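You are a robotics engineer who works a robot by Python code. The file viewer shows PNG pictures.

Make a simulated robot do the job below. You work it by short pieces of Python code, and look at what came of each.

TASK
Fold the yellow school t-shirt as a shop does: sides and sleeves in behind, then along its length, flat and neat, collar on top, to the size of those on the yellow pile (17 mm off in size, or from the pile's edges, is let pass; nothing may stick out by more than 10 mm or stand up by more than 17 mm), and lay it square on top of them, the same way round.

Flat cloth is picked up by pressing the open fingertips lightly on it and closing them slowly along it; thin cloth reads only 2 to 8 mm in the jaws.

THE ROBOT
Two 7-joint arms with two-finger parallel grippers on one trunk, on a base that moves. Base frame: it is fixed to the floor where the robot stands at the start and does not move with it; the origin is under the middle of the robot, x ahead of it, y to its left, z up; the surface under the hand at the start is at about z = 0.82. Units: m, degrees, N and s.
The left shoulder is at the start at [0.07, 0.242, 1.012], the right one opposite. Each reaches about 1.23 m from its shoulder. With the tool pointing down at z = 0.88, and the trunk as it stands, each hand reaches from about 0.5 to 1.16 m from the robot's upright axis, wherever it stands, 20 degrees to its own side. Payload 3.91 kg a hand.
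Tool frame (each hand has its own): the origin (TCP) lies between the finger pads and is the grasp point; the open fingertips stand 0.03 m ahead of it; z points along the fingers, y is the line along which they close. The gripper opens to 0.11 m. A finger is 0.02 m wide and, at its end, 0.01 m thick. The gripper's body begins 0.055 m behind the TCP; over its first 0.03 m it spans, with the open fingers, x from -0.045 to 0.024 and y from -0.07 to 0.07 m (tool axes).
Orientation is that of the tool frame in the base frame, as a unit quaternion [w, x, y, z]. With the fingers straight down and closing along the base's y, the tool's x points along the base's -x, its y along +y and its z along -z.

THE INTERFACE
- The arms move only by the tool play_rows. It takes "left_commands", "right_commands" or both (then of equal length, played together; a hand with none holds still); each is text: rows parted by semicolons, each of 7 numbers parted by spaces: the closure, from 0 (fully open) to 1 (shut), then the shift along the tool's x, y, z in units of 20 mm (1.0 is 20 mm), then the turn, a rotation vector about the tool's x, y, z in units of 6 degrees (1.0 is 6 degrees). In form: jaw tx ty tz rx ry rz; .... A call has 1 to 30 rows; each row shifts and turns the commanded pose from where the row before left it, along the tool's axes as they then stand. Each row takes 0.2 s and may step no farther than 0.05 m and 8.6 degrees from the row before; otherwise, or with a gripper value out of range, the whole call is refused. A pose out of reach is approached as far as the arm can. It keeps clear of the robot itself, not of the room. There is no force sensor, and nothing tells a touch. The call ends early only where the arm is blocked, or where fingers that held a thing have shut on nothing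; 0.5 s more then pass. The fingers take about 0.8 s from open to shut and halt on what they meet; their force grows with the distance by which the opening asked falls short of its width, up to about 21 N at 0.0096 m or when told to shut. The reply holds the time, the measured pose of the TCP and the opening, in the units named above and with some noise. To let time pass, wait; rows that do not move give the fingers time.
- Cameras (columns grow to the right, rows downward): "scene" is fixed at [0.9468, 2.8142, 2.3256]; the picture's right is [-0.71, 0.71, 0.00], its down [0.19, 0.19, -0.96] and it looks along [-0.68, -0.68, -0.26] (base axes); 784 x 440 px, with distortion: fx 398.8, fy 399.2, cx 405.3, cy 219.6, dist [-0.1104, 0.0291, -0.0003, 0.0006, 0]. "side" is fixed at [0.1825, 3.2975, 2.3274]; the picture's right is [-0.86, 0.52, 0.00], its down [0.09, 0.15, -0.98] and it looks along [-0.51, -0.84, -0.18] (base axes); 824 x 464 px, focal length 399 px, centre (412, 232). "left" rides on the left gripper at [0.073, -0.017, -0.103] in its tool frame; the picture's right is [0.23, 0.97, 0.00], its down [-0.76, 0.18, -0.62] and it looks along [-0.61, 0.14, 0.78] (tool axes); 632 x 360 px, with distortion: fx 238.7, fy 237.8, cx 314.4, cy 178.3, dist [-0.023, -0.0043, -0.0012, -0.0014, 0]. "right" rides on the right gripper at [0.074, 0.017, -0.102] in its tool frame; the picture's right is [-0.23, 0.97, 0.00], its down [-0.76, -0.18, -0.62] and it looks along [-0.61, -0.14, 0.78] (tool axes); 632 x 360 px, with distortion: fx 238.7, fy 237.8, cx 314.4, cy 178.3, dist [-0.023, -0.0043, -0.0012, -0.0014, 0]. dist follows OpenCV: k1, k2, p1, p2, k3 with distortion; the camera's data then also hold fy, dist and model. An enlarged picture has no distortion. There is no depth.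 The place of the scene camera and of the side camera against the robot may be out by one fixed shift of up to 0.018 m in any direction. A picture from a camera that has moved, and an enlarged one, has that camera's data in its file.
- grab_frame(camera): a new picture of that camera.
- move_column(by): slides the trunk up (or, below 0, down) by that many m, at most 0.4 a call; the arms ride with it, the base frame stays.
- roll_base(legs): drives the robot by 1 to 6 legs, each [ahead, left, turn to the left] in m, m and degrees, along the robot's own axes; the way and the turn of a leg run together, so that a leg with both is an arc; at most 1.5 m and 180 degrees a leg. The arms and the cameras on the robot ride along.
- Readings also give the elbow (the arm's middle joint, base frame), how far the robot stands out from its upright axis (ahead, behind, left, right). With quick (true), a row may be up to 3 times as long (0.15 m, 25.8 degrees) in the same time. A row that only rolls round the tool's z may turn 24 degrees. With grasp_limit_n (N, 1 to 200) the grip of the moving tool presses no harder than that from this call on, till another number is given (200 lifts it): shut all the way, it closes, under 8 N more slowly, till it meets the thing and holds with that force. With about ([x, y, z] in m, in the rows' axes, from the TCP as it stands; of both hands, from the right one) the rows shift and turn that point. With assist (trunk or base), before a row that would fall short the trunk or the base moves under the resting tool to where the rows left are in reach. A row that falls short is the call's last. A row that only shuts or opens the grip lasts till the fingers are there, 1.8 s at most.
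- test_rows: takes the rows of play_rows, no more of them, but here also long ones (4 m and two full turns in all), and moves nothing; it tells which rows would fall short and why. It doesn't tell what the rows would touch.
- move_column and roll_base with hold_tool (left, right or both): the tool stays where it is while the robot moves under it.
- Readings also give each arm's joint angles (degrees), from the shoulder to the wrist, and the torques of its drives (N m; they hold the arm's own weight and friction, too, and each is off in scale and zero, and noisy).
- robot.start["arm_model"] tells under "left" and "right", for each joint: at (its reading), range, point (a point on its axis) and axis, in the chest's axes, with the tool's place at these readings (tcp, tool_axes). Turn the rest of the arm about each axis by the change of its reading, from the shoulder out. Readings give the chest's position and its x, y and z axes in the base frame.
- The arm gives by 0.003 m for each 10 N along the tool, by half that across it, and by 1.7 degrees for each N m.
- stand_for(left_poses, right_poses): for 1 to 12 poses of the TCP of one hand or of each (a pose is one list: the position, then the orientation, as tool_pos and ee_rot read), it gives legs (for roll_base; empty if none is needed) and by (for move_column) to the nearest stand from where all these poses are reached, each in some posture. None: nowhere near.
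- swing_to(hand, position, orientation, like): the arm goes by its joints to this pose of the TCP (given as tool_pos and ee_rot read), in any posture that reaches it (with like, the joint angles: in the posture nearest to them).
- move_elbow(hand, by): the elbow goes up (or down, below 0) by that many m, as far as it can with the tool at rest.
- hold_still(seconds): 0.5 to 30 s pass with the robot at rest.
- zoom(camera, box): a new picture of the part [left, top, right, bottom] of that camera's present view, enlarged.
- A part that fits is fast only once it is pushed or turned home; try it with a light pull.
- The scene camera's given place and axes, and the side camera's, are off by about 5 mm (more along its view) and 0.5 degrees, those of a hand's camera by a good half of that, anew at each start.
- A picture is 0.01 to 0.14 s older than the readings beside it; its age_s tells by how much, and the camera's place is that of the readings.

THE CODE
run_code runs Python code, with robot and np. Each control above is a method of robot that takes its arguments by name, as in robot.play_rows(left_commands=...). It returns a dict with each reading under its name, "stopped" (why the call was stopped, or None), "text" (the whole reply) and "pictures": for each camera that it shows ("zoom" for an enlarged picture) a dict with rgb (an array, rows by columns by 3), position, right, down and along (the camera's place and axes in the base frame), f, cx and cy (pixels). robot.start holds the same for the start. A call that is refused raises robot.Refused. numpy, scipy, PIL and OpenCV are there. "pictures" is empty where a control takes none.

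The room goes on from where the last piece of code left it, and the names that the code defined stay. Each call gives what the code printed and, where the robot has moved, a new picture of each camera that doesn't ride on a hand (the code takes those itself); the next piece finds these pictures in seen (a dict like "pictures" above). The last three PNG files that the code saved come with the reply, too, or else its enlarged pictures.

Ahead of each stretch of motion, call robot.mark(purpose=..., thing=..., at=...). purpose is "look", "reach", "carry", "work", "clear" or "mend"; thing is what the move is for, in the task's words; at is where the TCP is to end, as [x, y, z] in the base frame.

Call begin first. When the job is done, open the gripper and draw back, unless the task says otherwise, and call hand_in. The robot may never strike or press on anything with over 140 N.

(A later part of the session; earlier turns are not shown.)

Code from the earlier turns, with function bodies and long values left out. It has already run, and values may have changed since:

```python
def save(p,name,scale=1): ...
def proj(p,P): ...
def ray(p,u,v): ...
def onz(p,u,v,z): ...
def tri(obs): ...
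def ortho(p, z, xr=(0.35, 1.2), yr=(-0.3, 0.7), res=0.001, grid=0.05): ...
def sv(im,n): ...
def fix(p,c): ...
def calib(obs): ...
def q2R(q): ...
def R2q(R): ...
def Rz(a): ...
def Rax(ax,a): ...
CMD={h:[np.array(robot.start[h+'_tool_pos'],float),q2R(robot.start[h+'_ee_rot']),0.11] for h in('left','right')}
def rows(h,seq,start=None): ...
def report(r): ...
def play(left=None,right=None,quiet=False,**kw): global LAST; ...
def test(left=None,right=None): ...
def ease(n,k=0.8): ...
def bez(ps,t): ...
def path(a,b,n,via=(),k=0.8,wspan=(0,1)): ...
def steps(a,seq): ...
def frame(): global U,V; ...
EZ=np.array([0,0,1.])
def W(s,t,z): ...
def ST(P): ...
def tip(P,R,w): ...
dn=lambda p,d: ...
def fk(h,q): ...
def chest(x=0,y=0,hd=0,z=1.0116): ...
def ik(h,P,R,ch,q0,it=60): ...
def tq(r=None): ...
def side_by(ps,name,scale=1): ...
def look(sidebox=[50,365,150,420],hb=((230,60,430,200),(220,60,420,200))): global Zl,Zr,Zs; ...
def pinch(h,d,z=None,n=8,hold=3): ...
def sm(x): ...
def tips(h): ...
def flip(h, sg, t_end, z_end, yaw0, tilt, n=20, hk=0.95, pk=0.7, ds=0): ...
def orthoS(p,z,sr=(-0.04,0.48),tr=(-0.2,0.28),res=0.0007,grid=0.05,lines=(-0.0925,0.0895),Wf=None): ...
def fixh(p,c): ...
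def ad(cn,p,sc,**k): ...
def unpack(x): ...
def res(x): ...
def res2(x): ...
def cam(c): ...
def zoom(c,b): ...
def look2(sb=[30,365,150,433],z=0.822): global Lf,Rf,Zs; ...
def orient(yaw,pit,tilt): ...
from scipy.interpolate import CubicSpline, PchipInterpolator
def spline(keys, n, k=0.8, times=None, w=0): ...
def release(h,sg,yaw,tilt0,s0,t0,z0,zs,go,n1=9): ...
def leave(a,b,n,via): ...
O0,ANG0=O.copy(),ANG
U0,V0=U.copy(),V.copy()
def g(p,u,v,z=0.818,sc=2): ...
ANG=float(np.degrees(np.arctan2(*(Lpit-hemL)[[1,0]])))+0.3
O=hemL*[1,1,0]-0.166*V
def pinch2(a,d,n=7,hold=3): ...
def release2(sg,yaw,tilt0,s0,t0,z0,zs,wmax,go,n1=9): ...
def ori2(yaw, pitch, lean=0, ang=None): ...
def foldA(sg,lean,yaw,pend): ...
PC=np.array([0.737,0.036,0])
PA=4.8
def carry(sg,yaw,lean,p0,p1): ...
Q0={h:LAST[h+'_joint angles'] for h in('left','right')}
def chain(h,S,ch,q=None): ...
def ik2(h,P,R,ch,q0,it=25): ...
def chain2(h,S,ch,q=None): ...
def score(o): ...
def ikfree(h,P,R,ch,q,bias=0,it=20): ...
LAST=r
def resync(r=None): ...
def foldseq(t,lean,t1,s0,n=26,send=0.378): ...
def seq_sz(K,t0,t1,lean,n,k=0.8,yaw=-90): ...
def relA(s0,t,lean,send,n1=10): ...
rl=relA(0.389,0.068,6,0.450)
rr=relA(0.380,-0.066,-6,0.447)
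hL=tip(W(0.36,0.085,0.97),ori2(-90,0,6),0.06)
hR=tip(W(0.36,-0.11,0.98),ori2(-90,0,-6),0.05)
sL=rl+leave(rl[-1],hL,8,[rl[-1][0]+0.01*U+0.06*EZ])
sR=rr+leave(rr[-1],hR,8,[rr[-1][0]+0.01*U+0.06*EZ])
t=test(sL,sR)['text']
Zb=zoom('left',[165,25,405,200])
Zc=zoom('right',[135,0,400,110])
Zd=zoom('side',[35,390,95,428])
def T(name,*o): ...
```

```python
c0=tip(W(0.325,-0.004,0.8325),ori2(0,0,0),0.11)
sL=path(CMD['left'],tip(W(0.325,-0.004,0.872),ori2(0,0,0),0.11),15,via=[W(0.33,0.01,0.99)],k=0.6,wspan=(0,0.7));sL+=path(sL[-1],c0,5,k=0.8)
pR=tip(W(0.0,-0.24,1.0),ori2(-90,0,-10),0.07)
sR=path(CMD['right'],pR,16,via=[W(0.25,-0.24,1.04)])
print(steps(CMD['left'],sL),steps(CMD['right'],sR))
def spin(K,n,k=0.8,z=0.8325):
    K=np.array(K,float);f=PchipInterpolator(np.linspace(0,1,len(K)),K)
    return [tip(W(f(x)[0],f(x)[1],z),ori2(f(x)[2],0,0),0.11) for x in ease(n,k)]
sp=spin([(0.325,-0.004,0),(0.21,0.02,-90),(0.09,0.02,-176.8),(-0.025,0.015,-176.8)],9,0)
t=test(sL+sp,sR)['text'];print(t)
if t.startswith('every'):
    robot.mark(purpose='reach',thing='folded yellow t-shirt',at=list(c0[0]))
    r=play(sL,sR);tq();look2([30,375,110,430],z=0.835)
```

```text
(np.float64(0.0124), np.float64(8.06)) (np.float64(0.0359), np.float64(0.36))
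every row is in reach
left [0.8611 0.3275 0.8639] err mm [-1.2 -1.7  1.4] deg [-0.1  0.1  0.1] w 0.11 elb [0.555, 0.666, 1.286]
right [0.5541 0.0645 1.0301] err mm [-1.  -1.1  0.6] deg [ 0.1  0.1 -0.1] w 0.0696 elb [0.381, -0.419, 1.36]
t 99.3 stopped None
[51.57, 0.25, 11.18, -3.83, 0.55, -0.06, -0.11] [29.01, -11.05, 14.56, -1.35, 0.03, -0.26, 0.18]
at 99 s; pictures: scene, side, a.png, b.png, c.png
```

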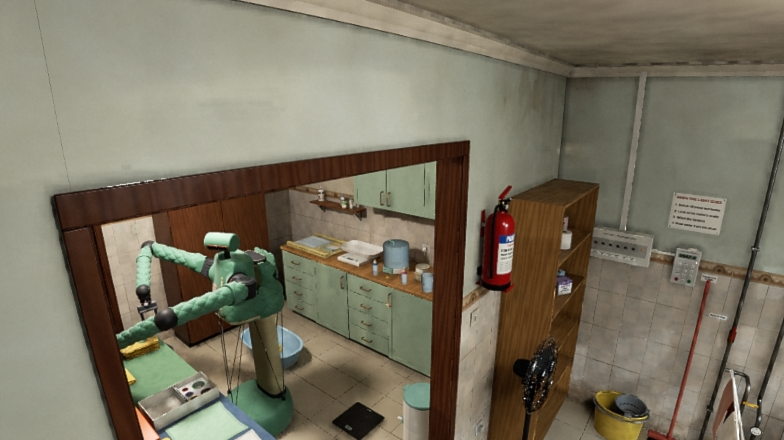

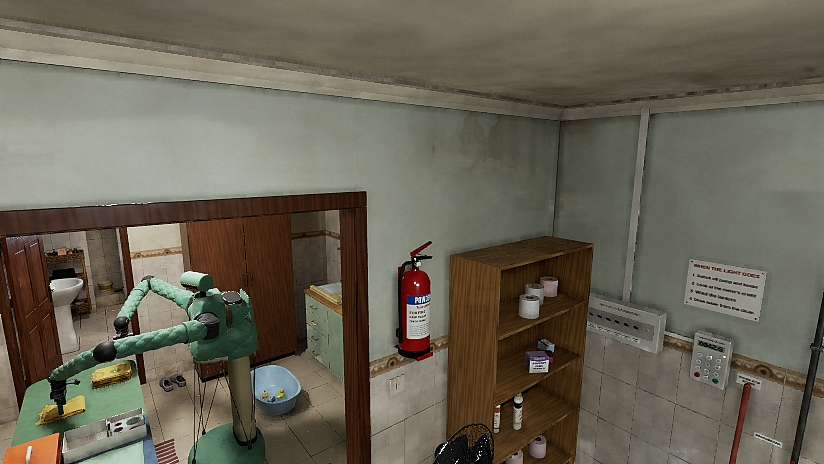

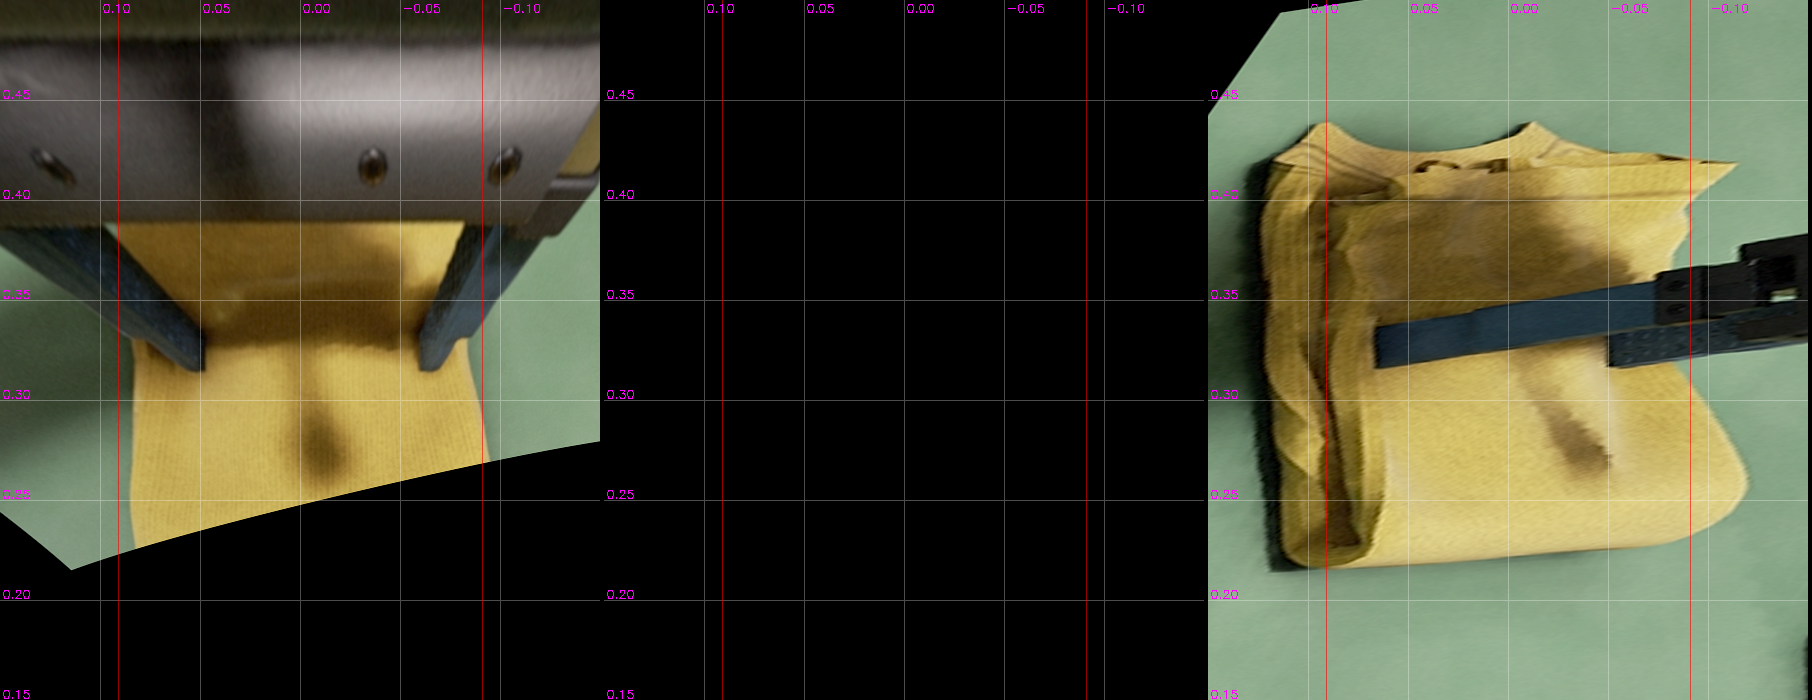

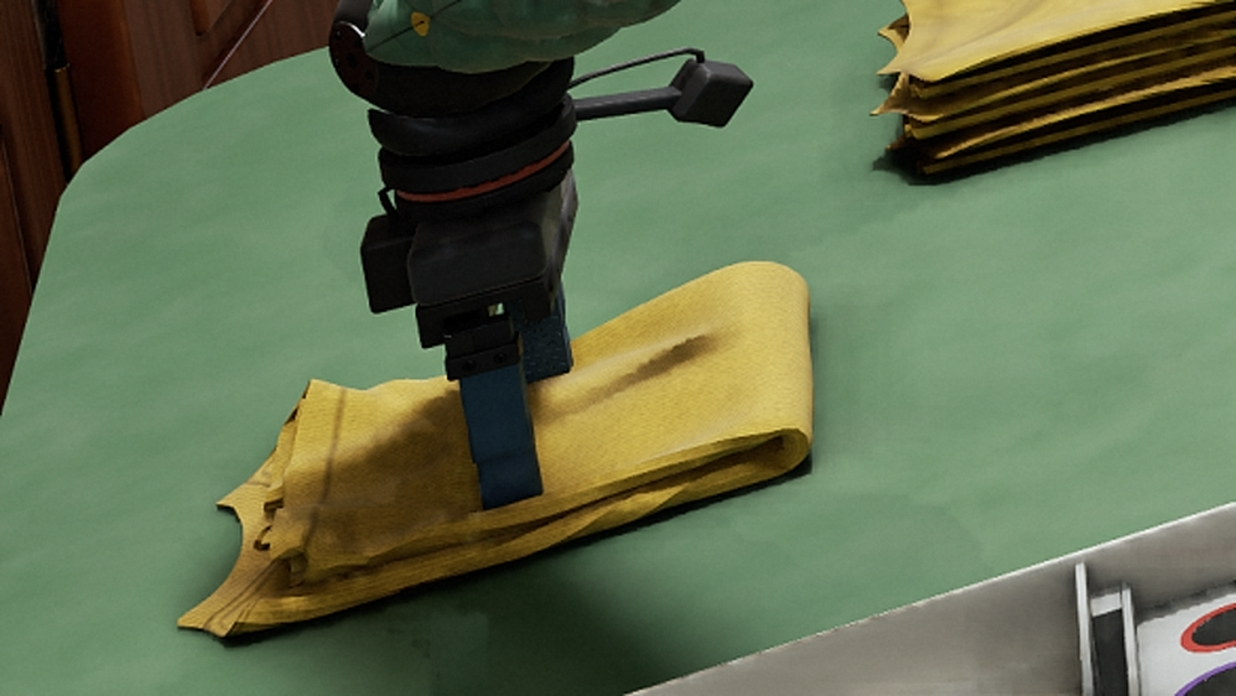

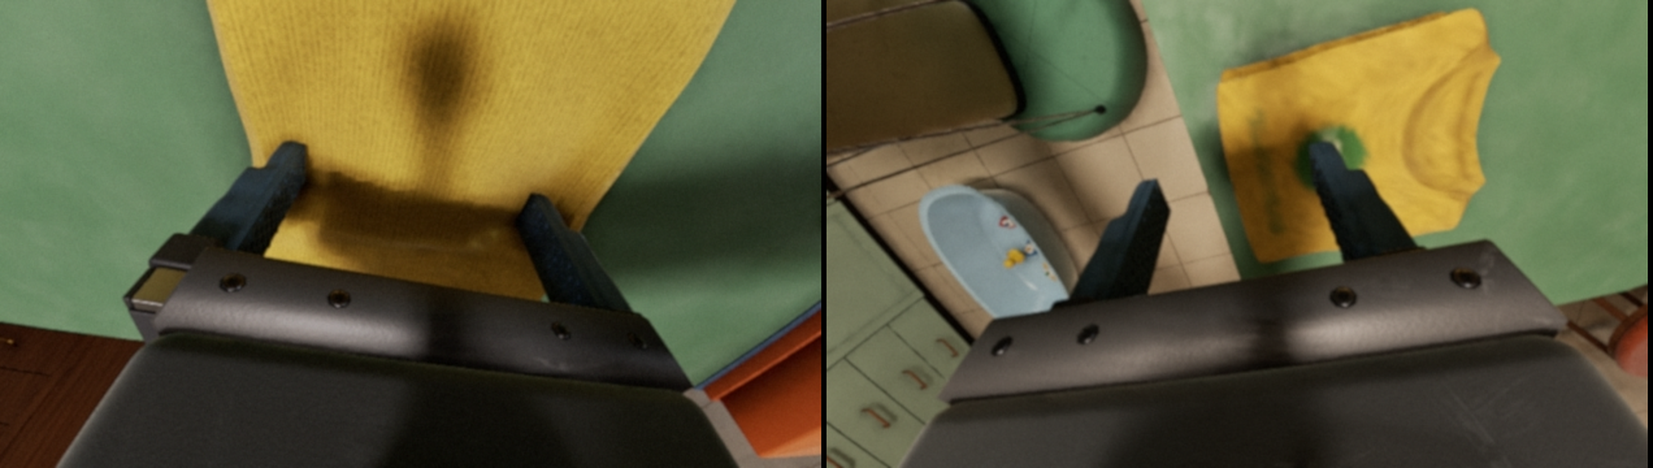

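```python
Zp2=zoom('right',[280,0,540,215])
ZS=0.8303
def spinpose(x):
    K=np.array([(0.325,-0.004,0),(0.21,0.02,-90),(0.09,0.02,-176.8),(-0.023,0.015,-176.8)]);f=PchipInterpolator([0,0.4,0.8,1],K)(x)
    return tip(W(f[0],f[1],ZS),ori2(f[2],0,0),0.11)
sp=[spinpose(0)]*2+[spinpose(0.25*x) for x in ease(12,0.8)];print(steps(CMD['left'],sp))
robot.mark(purpose='work',thing='folded yellow t-shirt, turn it half round and slide it to the table edge',at=list(spinpose(1)[0]))
r=play(sp);tq()
kw=dict(sr=(0.05,0.45),tr=(-0.17,0.2),res=0.0007,lines=());look2([40,375,130,432],z=0.835)
```

```text
(np.float64(0.0089), np.float64(6.82))
left [0.7884 0.3418 0.8622] err mm [-1.4 -1.9  1.9] deg [ 0.1 -0.1  0.1] w 0.11 elb [0.536, 0.713, 1.294]
right [0.5539 0.065  1.0296] err mm [-1.2 -0.6  0.1] deg [ 0.1  0.1 -0.1] w 0.0696 elb [0.38, -0.42, 1.359]
t 102.6 stopped None
[48.86, 0.31, 10.62, -2.59, 0.87, -0.21, -0.13] [29.72, -11.18, 14.63, -0.53, -0.23, -0.49, 0.17]
at 103 s; pictures: scene, side, a.png, b.png, c.png
```

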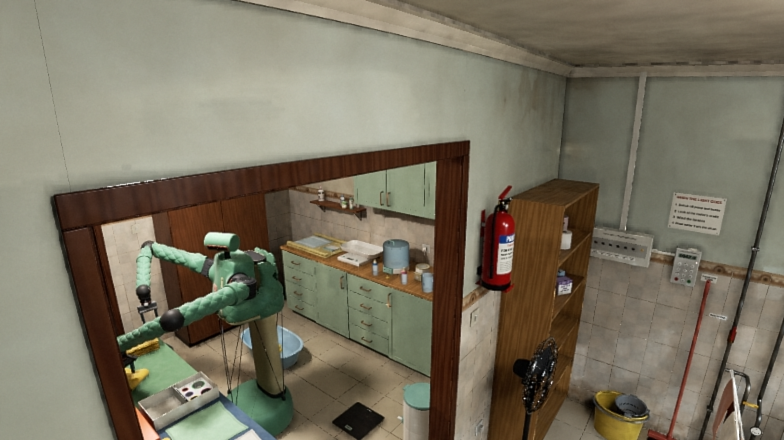

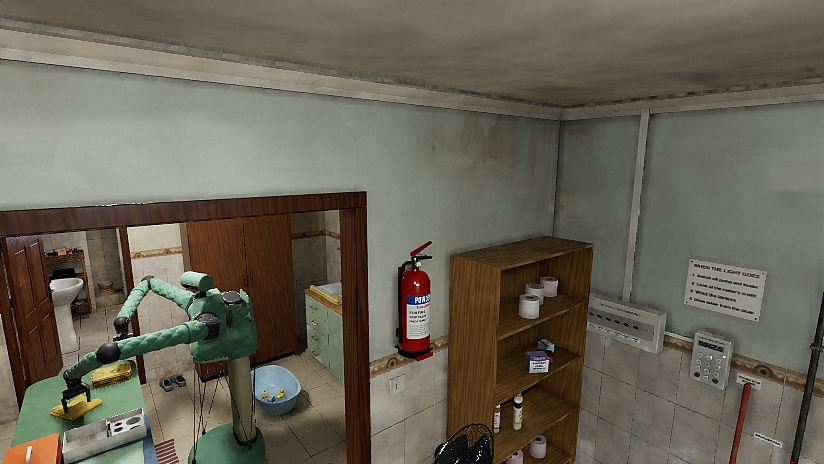

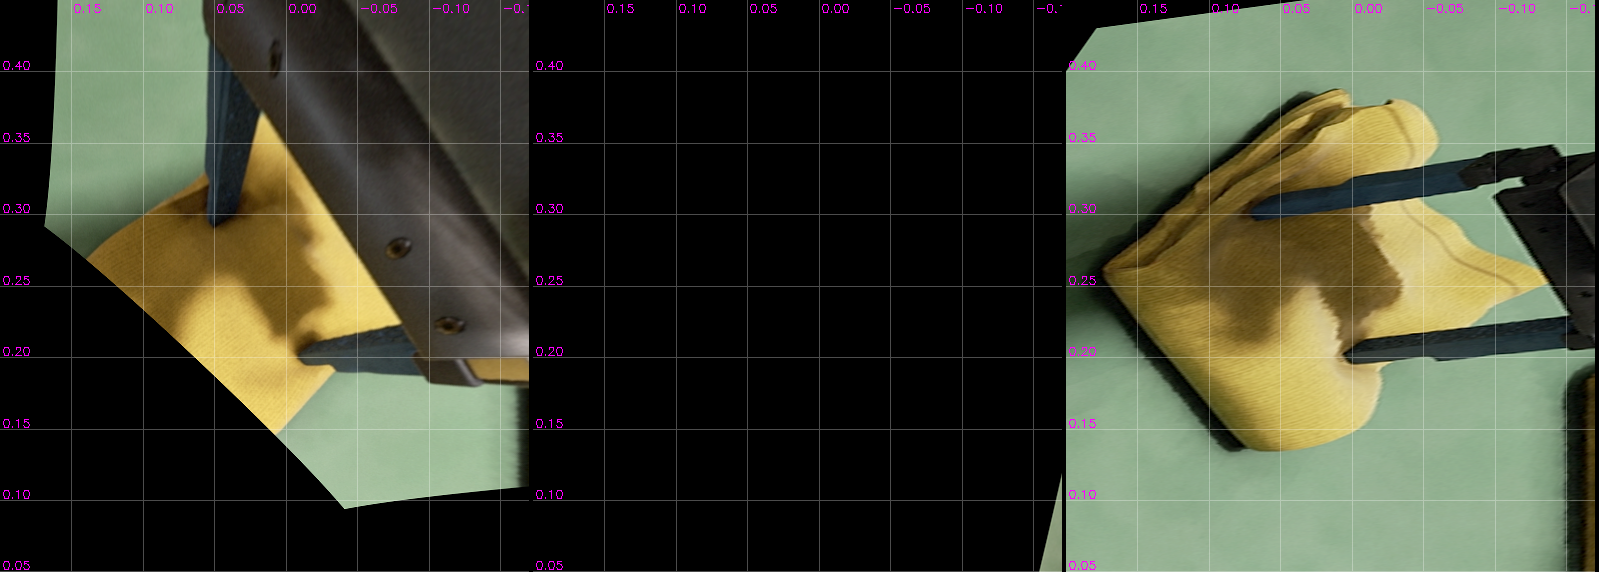

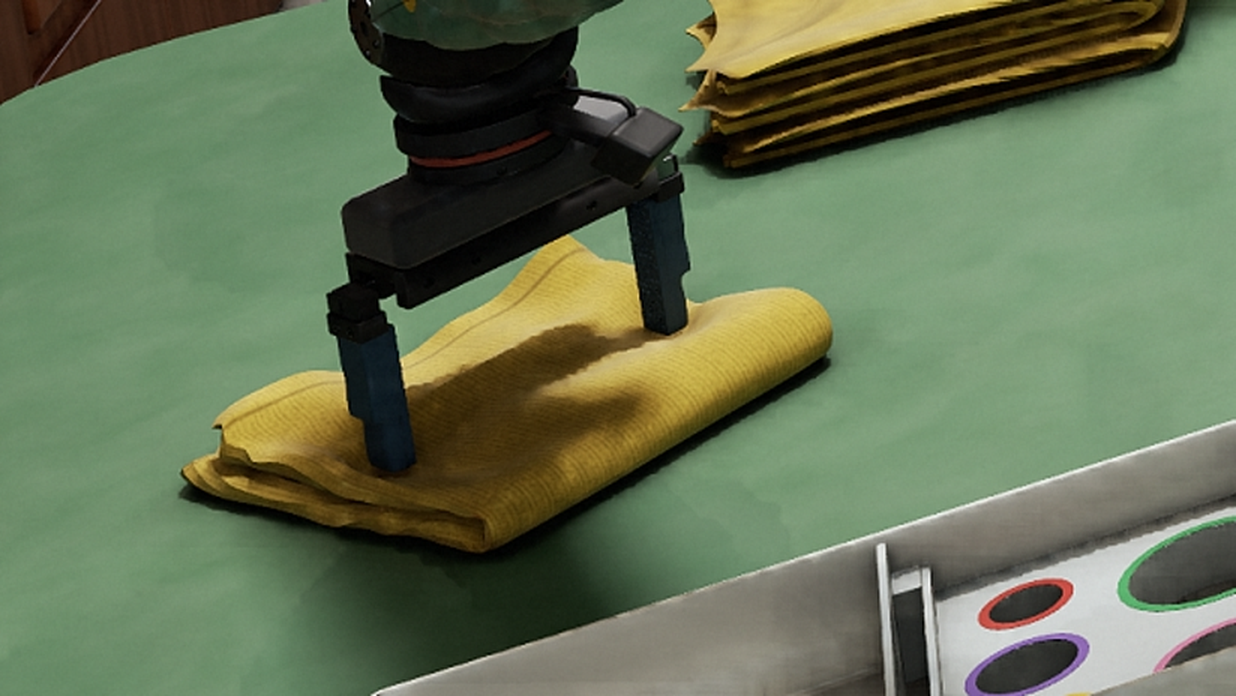

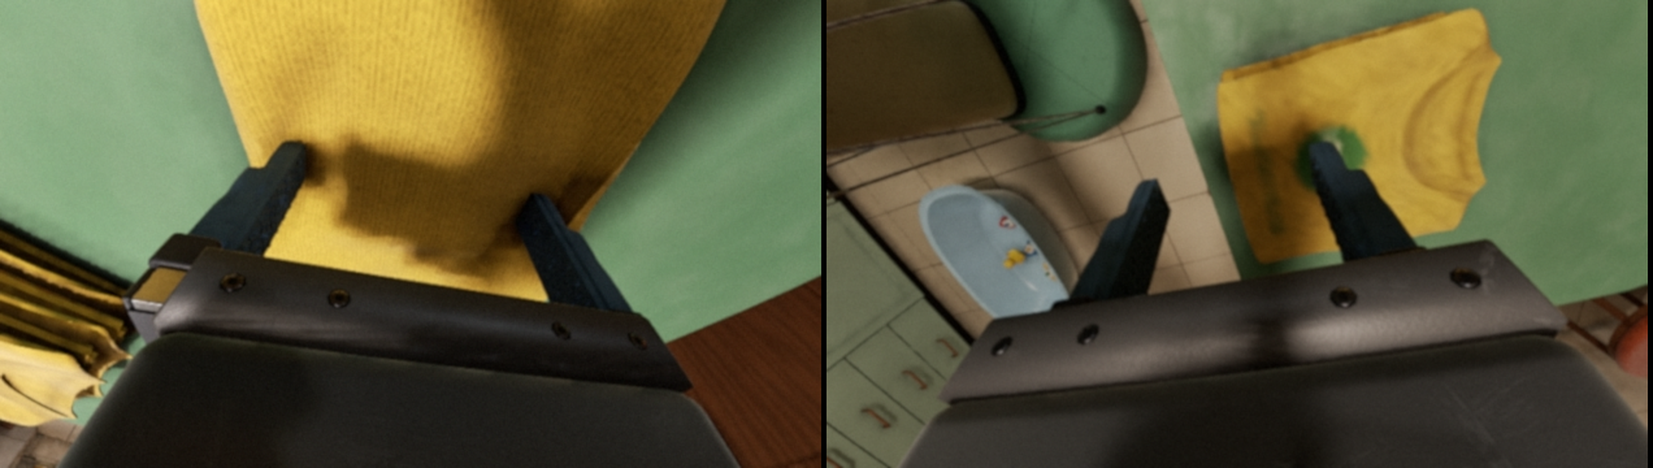

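```python
sp=[spinpose(0.25+0.75*x) for x in ease(30,0.7)];print(steps(CMD['left'],sp))
r=play(sp);tq()
kw=dict(sr=(-0.18,0.15),tr=(-0.15,0.17),res=0.0006,lines=());look2([90,375,170,430],z=0.83);save(zoom('scene',[140,335,210,395]),'c.png',1.5)
```

```text
(np.float64(0.0144), np.float64(9.83))
Traceback (most recent call last):
  File "code60", line 3, in <module>
    r=play(sp);tq()
  File "code9", line 28, in play
    r=robot.play_rows(**a,**kw);LAST=r
Refused: row 11 steps farther than a row can; nothing moved
at 103 s; pictures: scene, side
```

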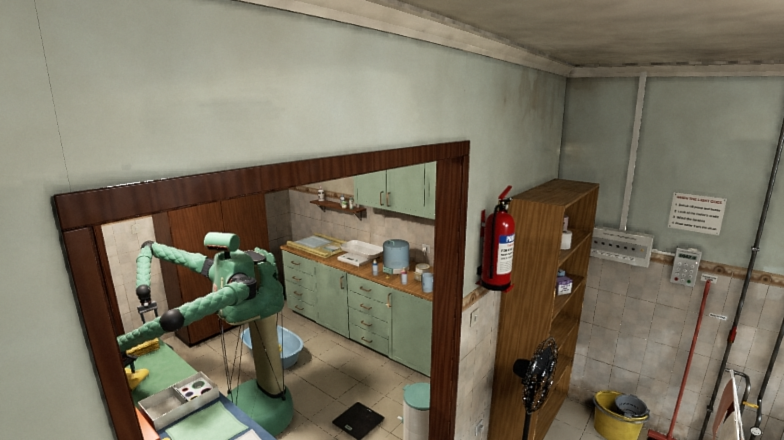

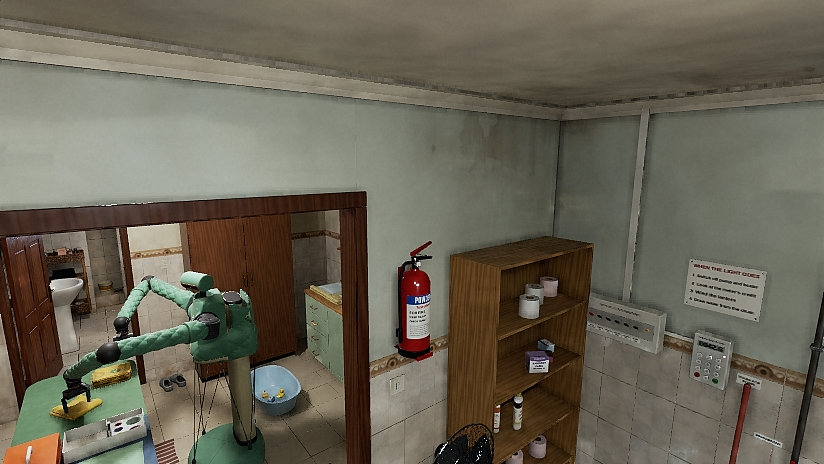

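```python
v=np.minimum(1,np.minimum(np.arange(1,31)/3.5,np.arange(30,0,-1)/3.5));xs=np.cumsum(v)/v.sum()
sp=[spinpose(0.25+0.75*x) for x in xs];print(steps(CMD['left'],sp))
assert steps(CMD['left'],sp)[1]<8.6
r=play(sp);tq()
kw=dict(sr=(-0.18,0.15),tr=(-0.15,0.17),res=0.0006,lines=());look2([90,375,170,430],z=0.83);save(zoom('scene',[140,335,210,395]),'c.png',1.5)
```

```text
(np.float64(0.0171), np.float64(7.91))
left [0.513  0.3222 0.8621] err mm [-0.8 -1.4  1.8] deg [-0.3 -0.   0.1] w 0.11 elb [0.513, 0.758, 1.308]
right [0.5538 0.0649 1.0296] err mm [-1.3 -0.7  0.1] deg [ 0.1  0.1 -0.1] w 0.0696 elb [0.381, -0.419, 1.359]
t 109.1 stopped None
[38.12, -1.48, 9.68, 3.34, 0.88, -0.15, 0.01] [29.7, -11.79, 14.79, 0.11, -0.09, -0.31, 0.1]
at 109 s; pictures: scene, side, a.png, b.png, c.png
```

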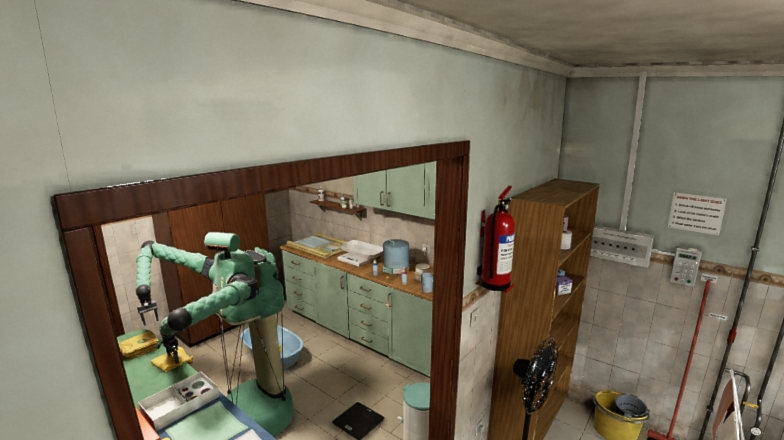

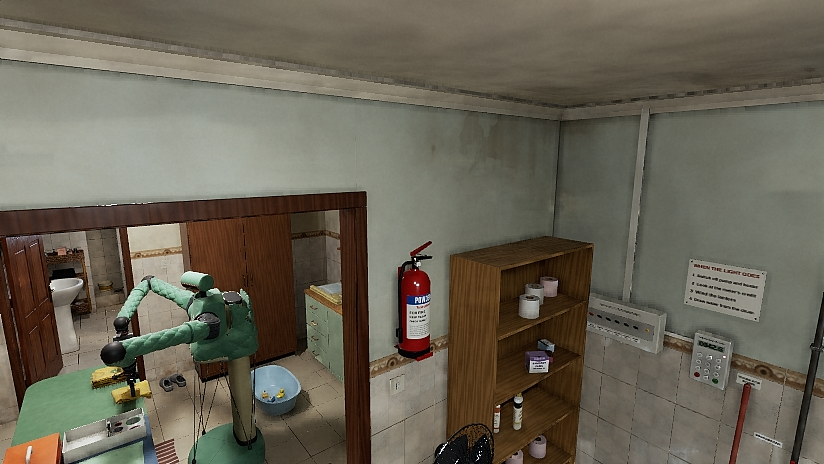

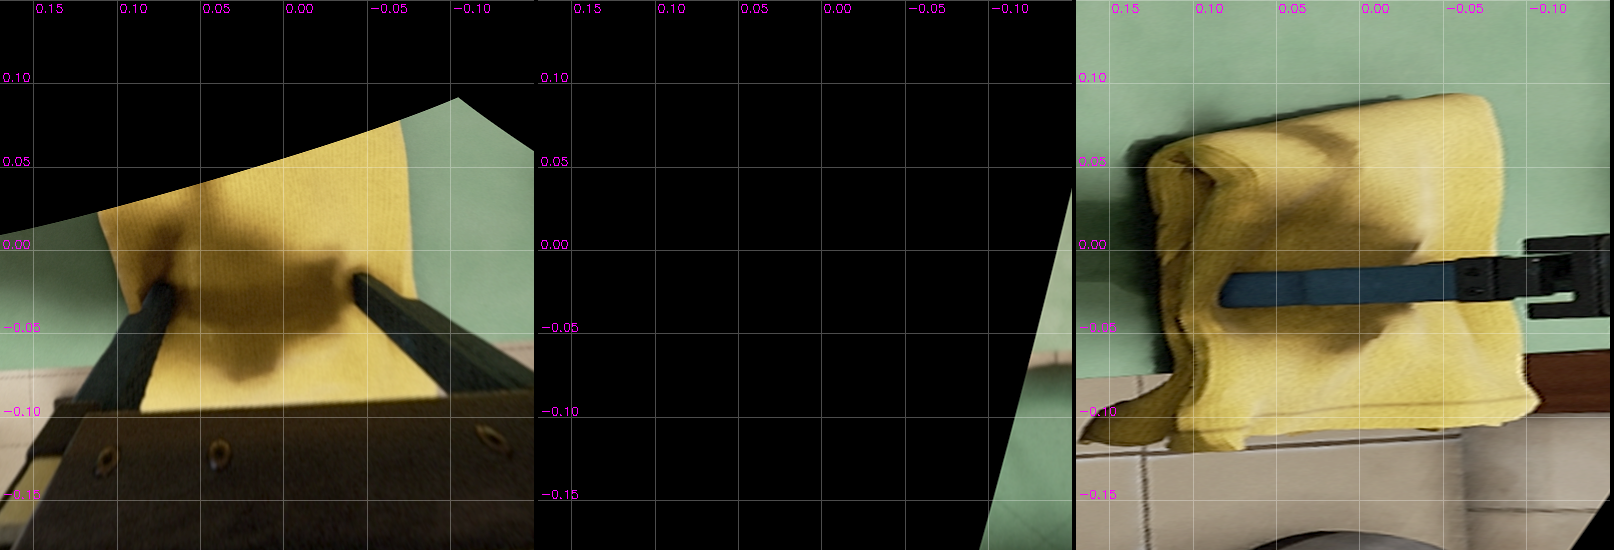

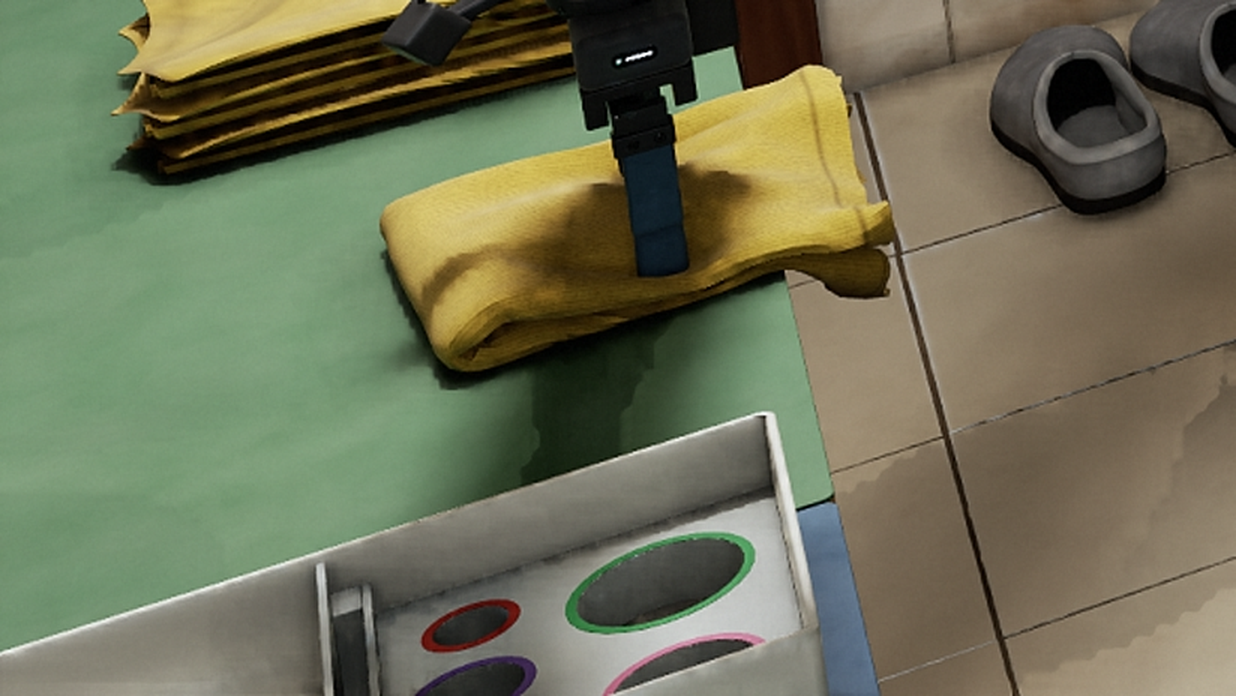

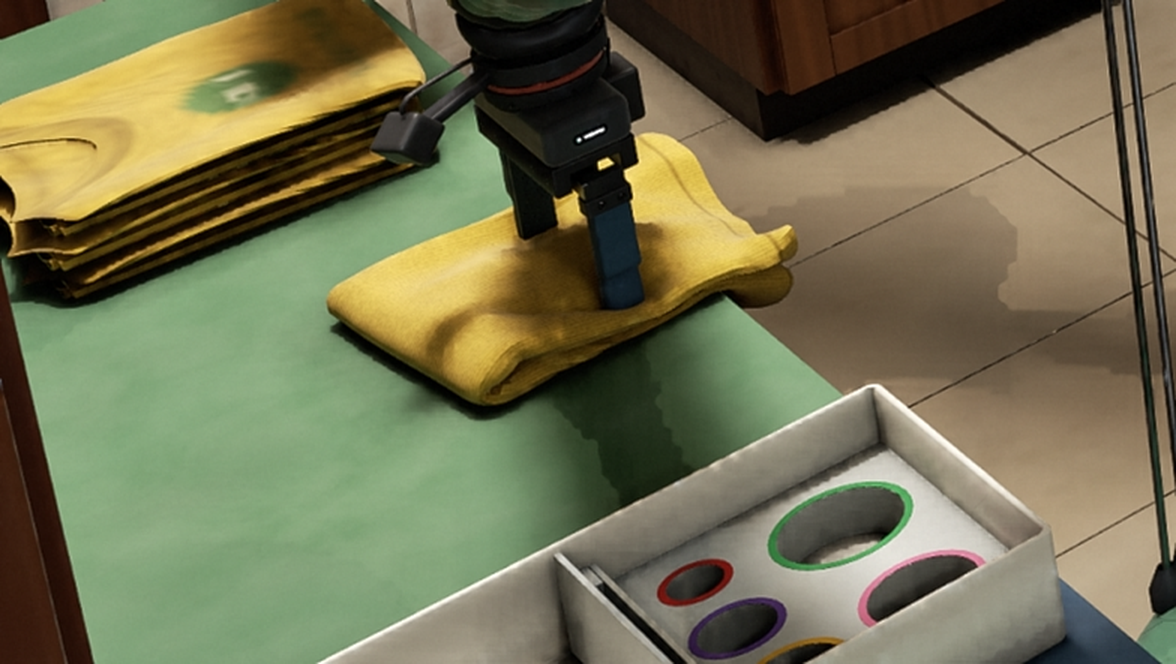

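```python
a=tuple(CMD['left']);up=(a[0]+0.11*EZ+0.03*V+0.04*U,Rz(35)*a[1],0.11)
robot.mark(purpose='clear',thing='folded yellow t-shirt',at=list(up[0]))
sL=[(bez([a[0],a[0]+0.07*EZ,up[0]],x),Rz(35*sm((x-0.25)/0.75))*a[1],0.11) for x in ease(10,0.7)];print(steps(a,sL))
r=play(sL)
O1,ANG1=O.copy(),ANG
O=W(-0.074,0.012,0);ANG=7.2;frame()
Q0={h:LAST[h+'_joint angles'] for h in('left','right')};print(Q0)
def clampose(sg,s,z,w=0.11,p=90,lean=25,t=0.063): return tip(W(s,sg*t,z),ori2(-90*sg,p,sg*lean),w)
def finalpose(sg,s,z,p,lean=25):
    return tip(PC+s*Rz(PA).apply([1,0,0])+sg*0.063*Rz(PA).apply([0,1,0])+z*EZ,ori2(-90*sg,p,sg*lean,PA),0)
for ch in[(-0.21,0.237,4.5,1.24),(-0.16,0.24,4.5,1.24),(-0.21,0.237,4.5,1.12)]:
    print(ch)
    for h,sg in(('left',1),('right',-1)):
        S=[clampose(sg,-0.09,0.81),clampose(sg,-0.009,0.826),clampose(sg,0.05,1.0,p=30),clampose(sg,0.1,1.1,p=0)]
        for x in chain2(h,S,ch,[63,55,-110,130,-20,-60,10]):print('  ',h,round(x[0],3),int(x[1]),x[2],x[3].round(0),x[4][3].round(2))
kw=dict(sr=(-0.1,0.2),tr=(-0.15,0.15),res=0.0005,lines=());look2([90,375,170,430],z=0.83)
```

```text
(np.float64(0.0169), np.float64(9.35))
Traceback (most recent call last):
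  File "code62", line 5, in <module>
    r=play(sL)
  File "code9", line 28, in play
    r=robot.play_rows(**a,**kw);LAST=r
Refused: row 6 steps farther than a row can; nothing moved
at 109 s; pictures: scene, side
```

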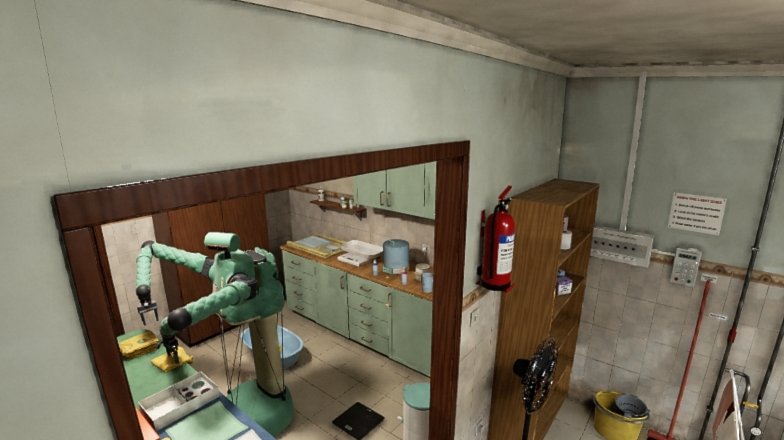

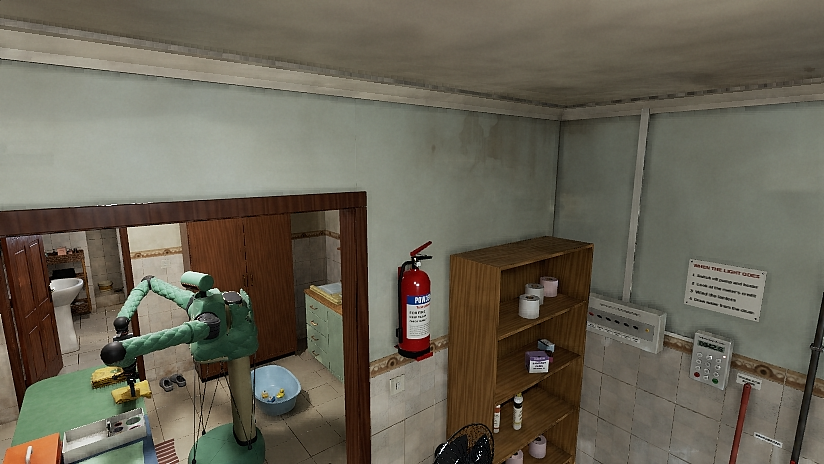

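```python
_play=play
def play(left=None,right=None,**k):
    S={h:list(s) for h,s in(('left',left),('right',right)) if s is not None};n=max(map(len,S.values()))
    for h in S:S[h]=[tuple(CMD[h])]+S[h]+[S[h][-1]]*(n-len(S[h]))
    out={h:[] for h in S}
    for i in range(n):
        m=max(int(np.ceil(max(np.linalg.norm(s[i+1][0]-s[i][0])/0.049,np.degrees((s[i][1].inv()*s[i+1][1]).magnitude())/8.5,1))) for s in S.values())
        for h,s in S.items():out[h]+=path(s[i],s[i+1],m,k=0)
    return _play(out.get('left'),out.get('right'),**k)
sL=[(bez([a[0],a[0]+0.07*EZ,up[0]],x),Rz(35*np.clip((x-0.2)/0.8,0,1))*a[1],0.11) for x in ease(10,0.7)];print(steps(a,sL))
r=play(sL)
O1,ANG1=O.copy(),ANG
O=W(-0.074,0.012,0);ANG=7.2;frame()
Q0={h:LAST[h+'_joint angles'] for h in('left','right')};print(Q0)
def clampose(sg,s,z,w=0.11,p=90,lean=25,t=0.063): return tip(W(s,sg*t,z),ori2(-90*sg,p,sg*lean),w)
def finalpose(sg,s,z,p,lean=25):
    return tip(PC+s*Rz(PA).apply([1,0,0])+sg*0.063*Rz(PA).apply([0,1,0])+z*EZ,ori2(-90*sg,p,sg*lean,PA),0)
for ch in[(-0.21,0.237,4.5,1.24),(-0.16,0.24,4.5,1.24),(-0.21,0.237,4.5,1.12)]:
    print(ch)
    for h,sg in(('left',1),('right',-1)):
        S=[clampose(sg,-0.09,0.81),clampose(sg,-0.009,0.826),clampose(sg,0.05,1.0,p=30),clampose(sg,0.1,1.1,p=0)]
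        for x in chain2(h,S,ch,[63,55,-110,130,-20,-60,10]):print('  ',h,round(x[0],3),int(x[1]),x[2],x[3].round(0),x[4][3].round(2))
kw=dict(sr=(-0.1,0.2),tr=(-0.15,0.15),res=0.0005,lines=());look2([90,375,170,430],z=0.83)
```

```text
(np.float64(0.0169), np.float64(6.04))
left [0.5505 0.3553 0.9707] err mm [-1.1 -1.   0.4] deg [ 0.1  0.  -0. ] w 0.11 elb [0.468, 0.807, 1.371]
right [0.5538 0.0648 1.0295] err mm [-1.3 -0.8 -0. ] deg [ 0.1  0.1 -0.1] w 0.0696 elb [0.381, -0.42, 1.359]
t 112.6 stopped None
{'left': [108.2, 33.8, -119.6, 127.9, 90.1, -65.7, -52.1], 'right': [117.8, 60.8, -124.4, 135.1, -84.1, 64.3, -20.7]}
(-0.21, 0.237, 4.5, 1.24)
   left 0.0 17 4 [  52.   50. -109.  126.  -59.  -69.   20.] [0.1  0.89 1.  ]
   left 0.0 22 4 [  57.   49. -106.  121.  -53.  -63.   23.] [0.12 0.89 1.02]
   left 0.0 20 4 [  97.   51. -107.  124.   61.  -48.   -9.] [0.18 0.91 1.28]
   left 0.0 40 4 [ 104.   44. -102.  103.  113.  -64.  -33.] [0.22 0.86 1.33]
   right 0.0 19 4 [  53.   46. -108.  125.  -58.  -65.   20.] [ 0.22 -0.34  0.99]
   right 0.0 24 4 [  58.   45. -106.  119.  -53.  -60.   22.] [ 0.25 -0.33  1.01]
   right 0.0 23 4 [ 100.   43. -110.  121.   63.  -44.   -9.] [ 0.32 -0.31  1.3 ]
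   right 0.0 42 3 [ 106.   37. -104.  100.  116.  -62.  -36.] [ 0.34 -0.26  1.35]
(-0.16, 0.24, 4.5, 1.24)
   left 0.0 14 4 [  50.   51. -111.  130.  -62.  -73.   18.] [0.13 0.9  0.99]
   left 0.0 18 4 [  55.   50. -108.  126.  -56.  -67.   21.] [0.16 0.9  1.02]
   left 0.0 14 4 [  94.   53. -103.  130.   57.  -52.   -5.] [0.21 0.92 1.26]
   left 0.0 33 4 [102.  47. -99. 111. 109. -65. -28.] [0.25 0.89 1.32]
   right 0.0 15 4 [  51.   47. -110.  128.  -61.  -69.   17.] [ 0.26 -0.34  0.98]
   right 0.0 20 4 [  56.   46. -107.  124.  -55.  -63.   20.] [ 0.28 -0.33  1.  ]
   right 0.0 16 4 [  96.   46. -105.  127.   59.  -50.   -6.] [ 0.36 -0.33  1.27]
   right 0.0 36 4 [ 103.   40. -100.  107.  111.  -64.  -30.] [ 0.38 -0.28  1.33]
(-0.21, 0.237, 4.5, 1.12)
   left 0.0 6 4 [  60.   53. -106.  138.  -47.  -70.   12.] [0.11 0.92 0.94]
   left 0.0 12 4 [  65.   53. -103.  132.  -41.  -63.   15.] [0.13 0.91 0.96]
   left 0.0 20 4 [103.  52. -99. 124.  74. -55. -15.] [0.17 0.91 1.2 ]
   left 0.0 41 6 [108.  43. -94. 100. 117. -74. -31.] [0.21 0.86 1.24]
   right 0.0 8 4 [  61.   49. -106.  136.  -46.  -66.   12.] [ 0.24 -0.36  0.93]
   right 0.0 14 4 [  66.   48. -103.  129.  -40.  -60.   14.] [ 0.26 -0.35  0.95]
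   right 0.0 23 4 [ 106.   45. -102.  121.   76.  -52.  -16.] [ 0.3  -0.32  1.22]
   right 0.0 42 6 [109.  37. -96.  97. 119. -72. -35.] [ 0.33 -0.26  1.26]
at 113 s; pictures: scene, side, a.png, b.png, c.png
```

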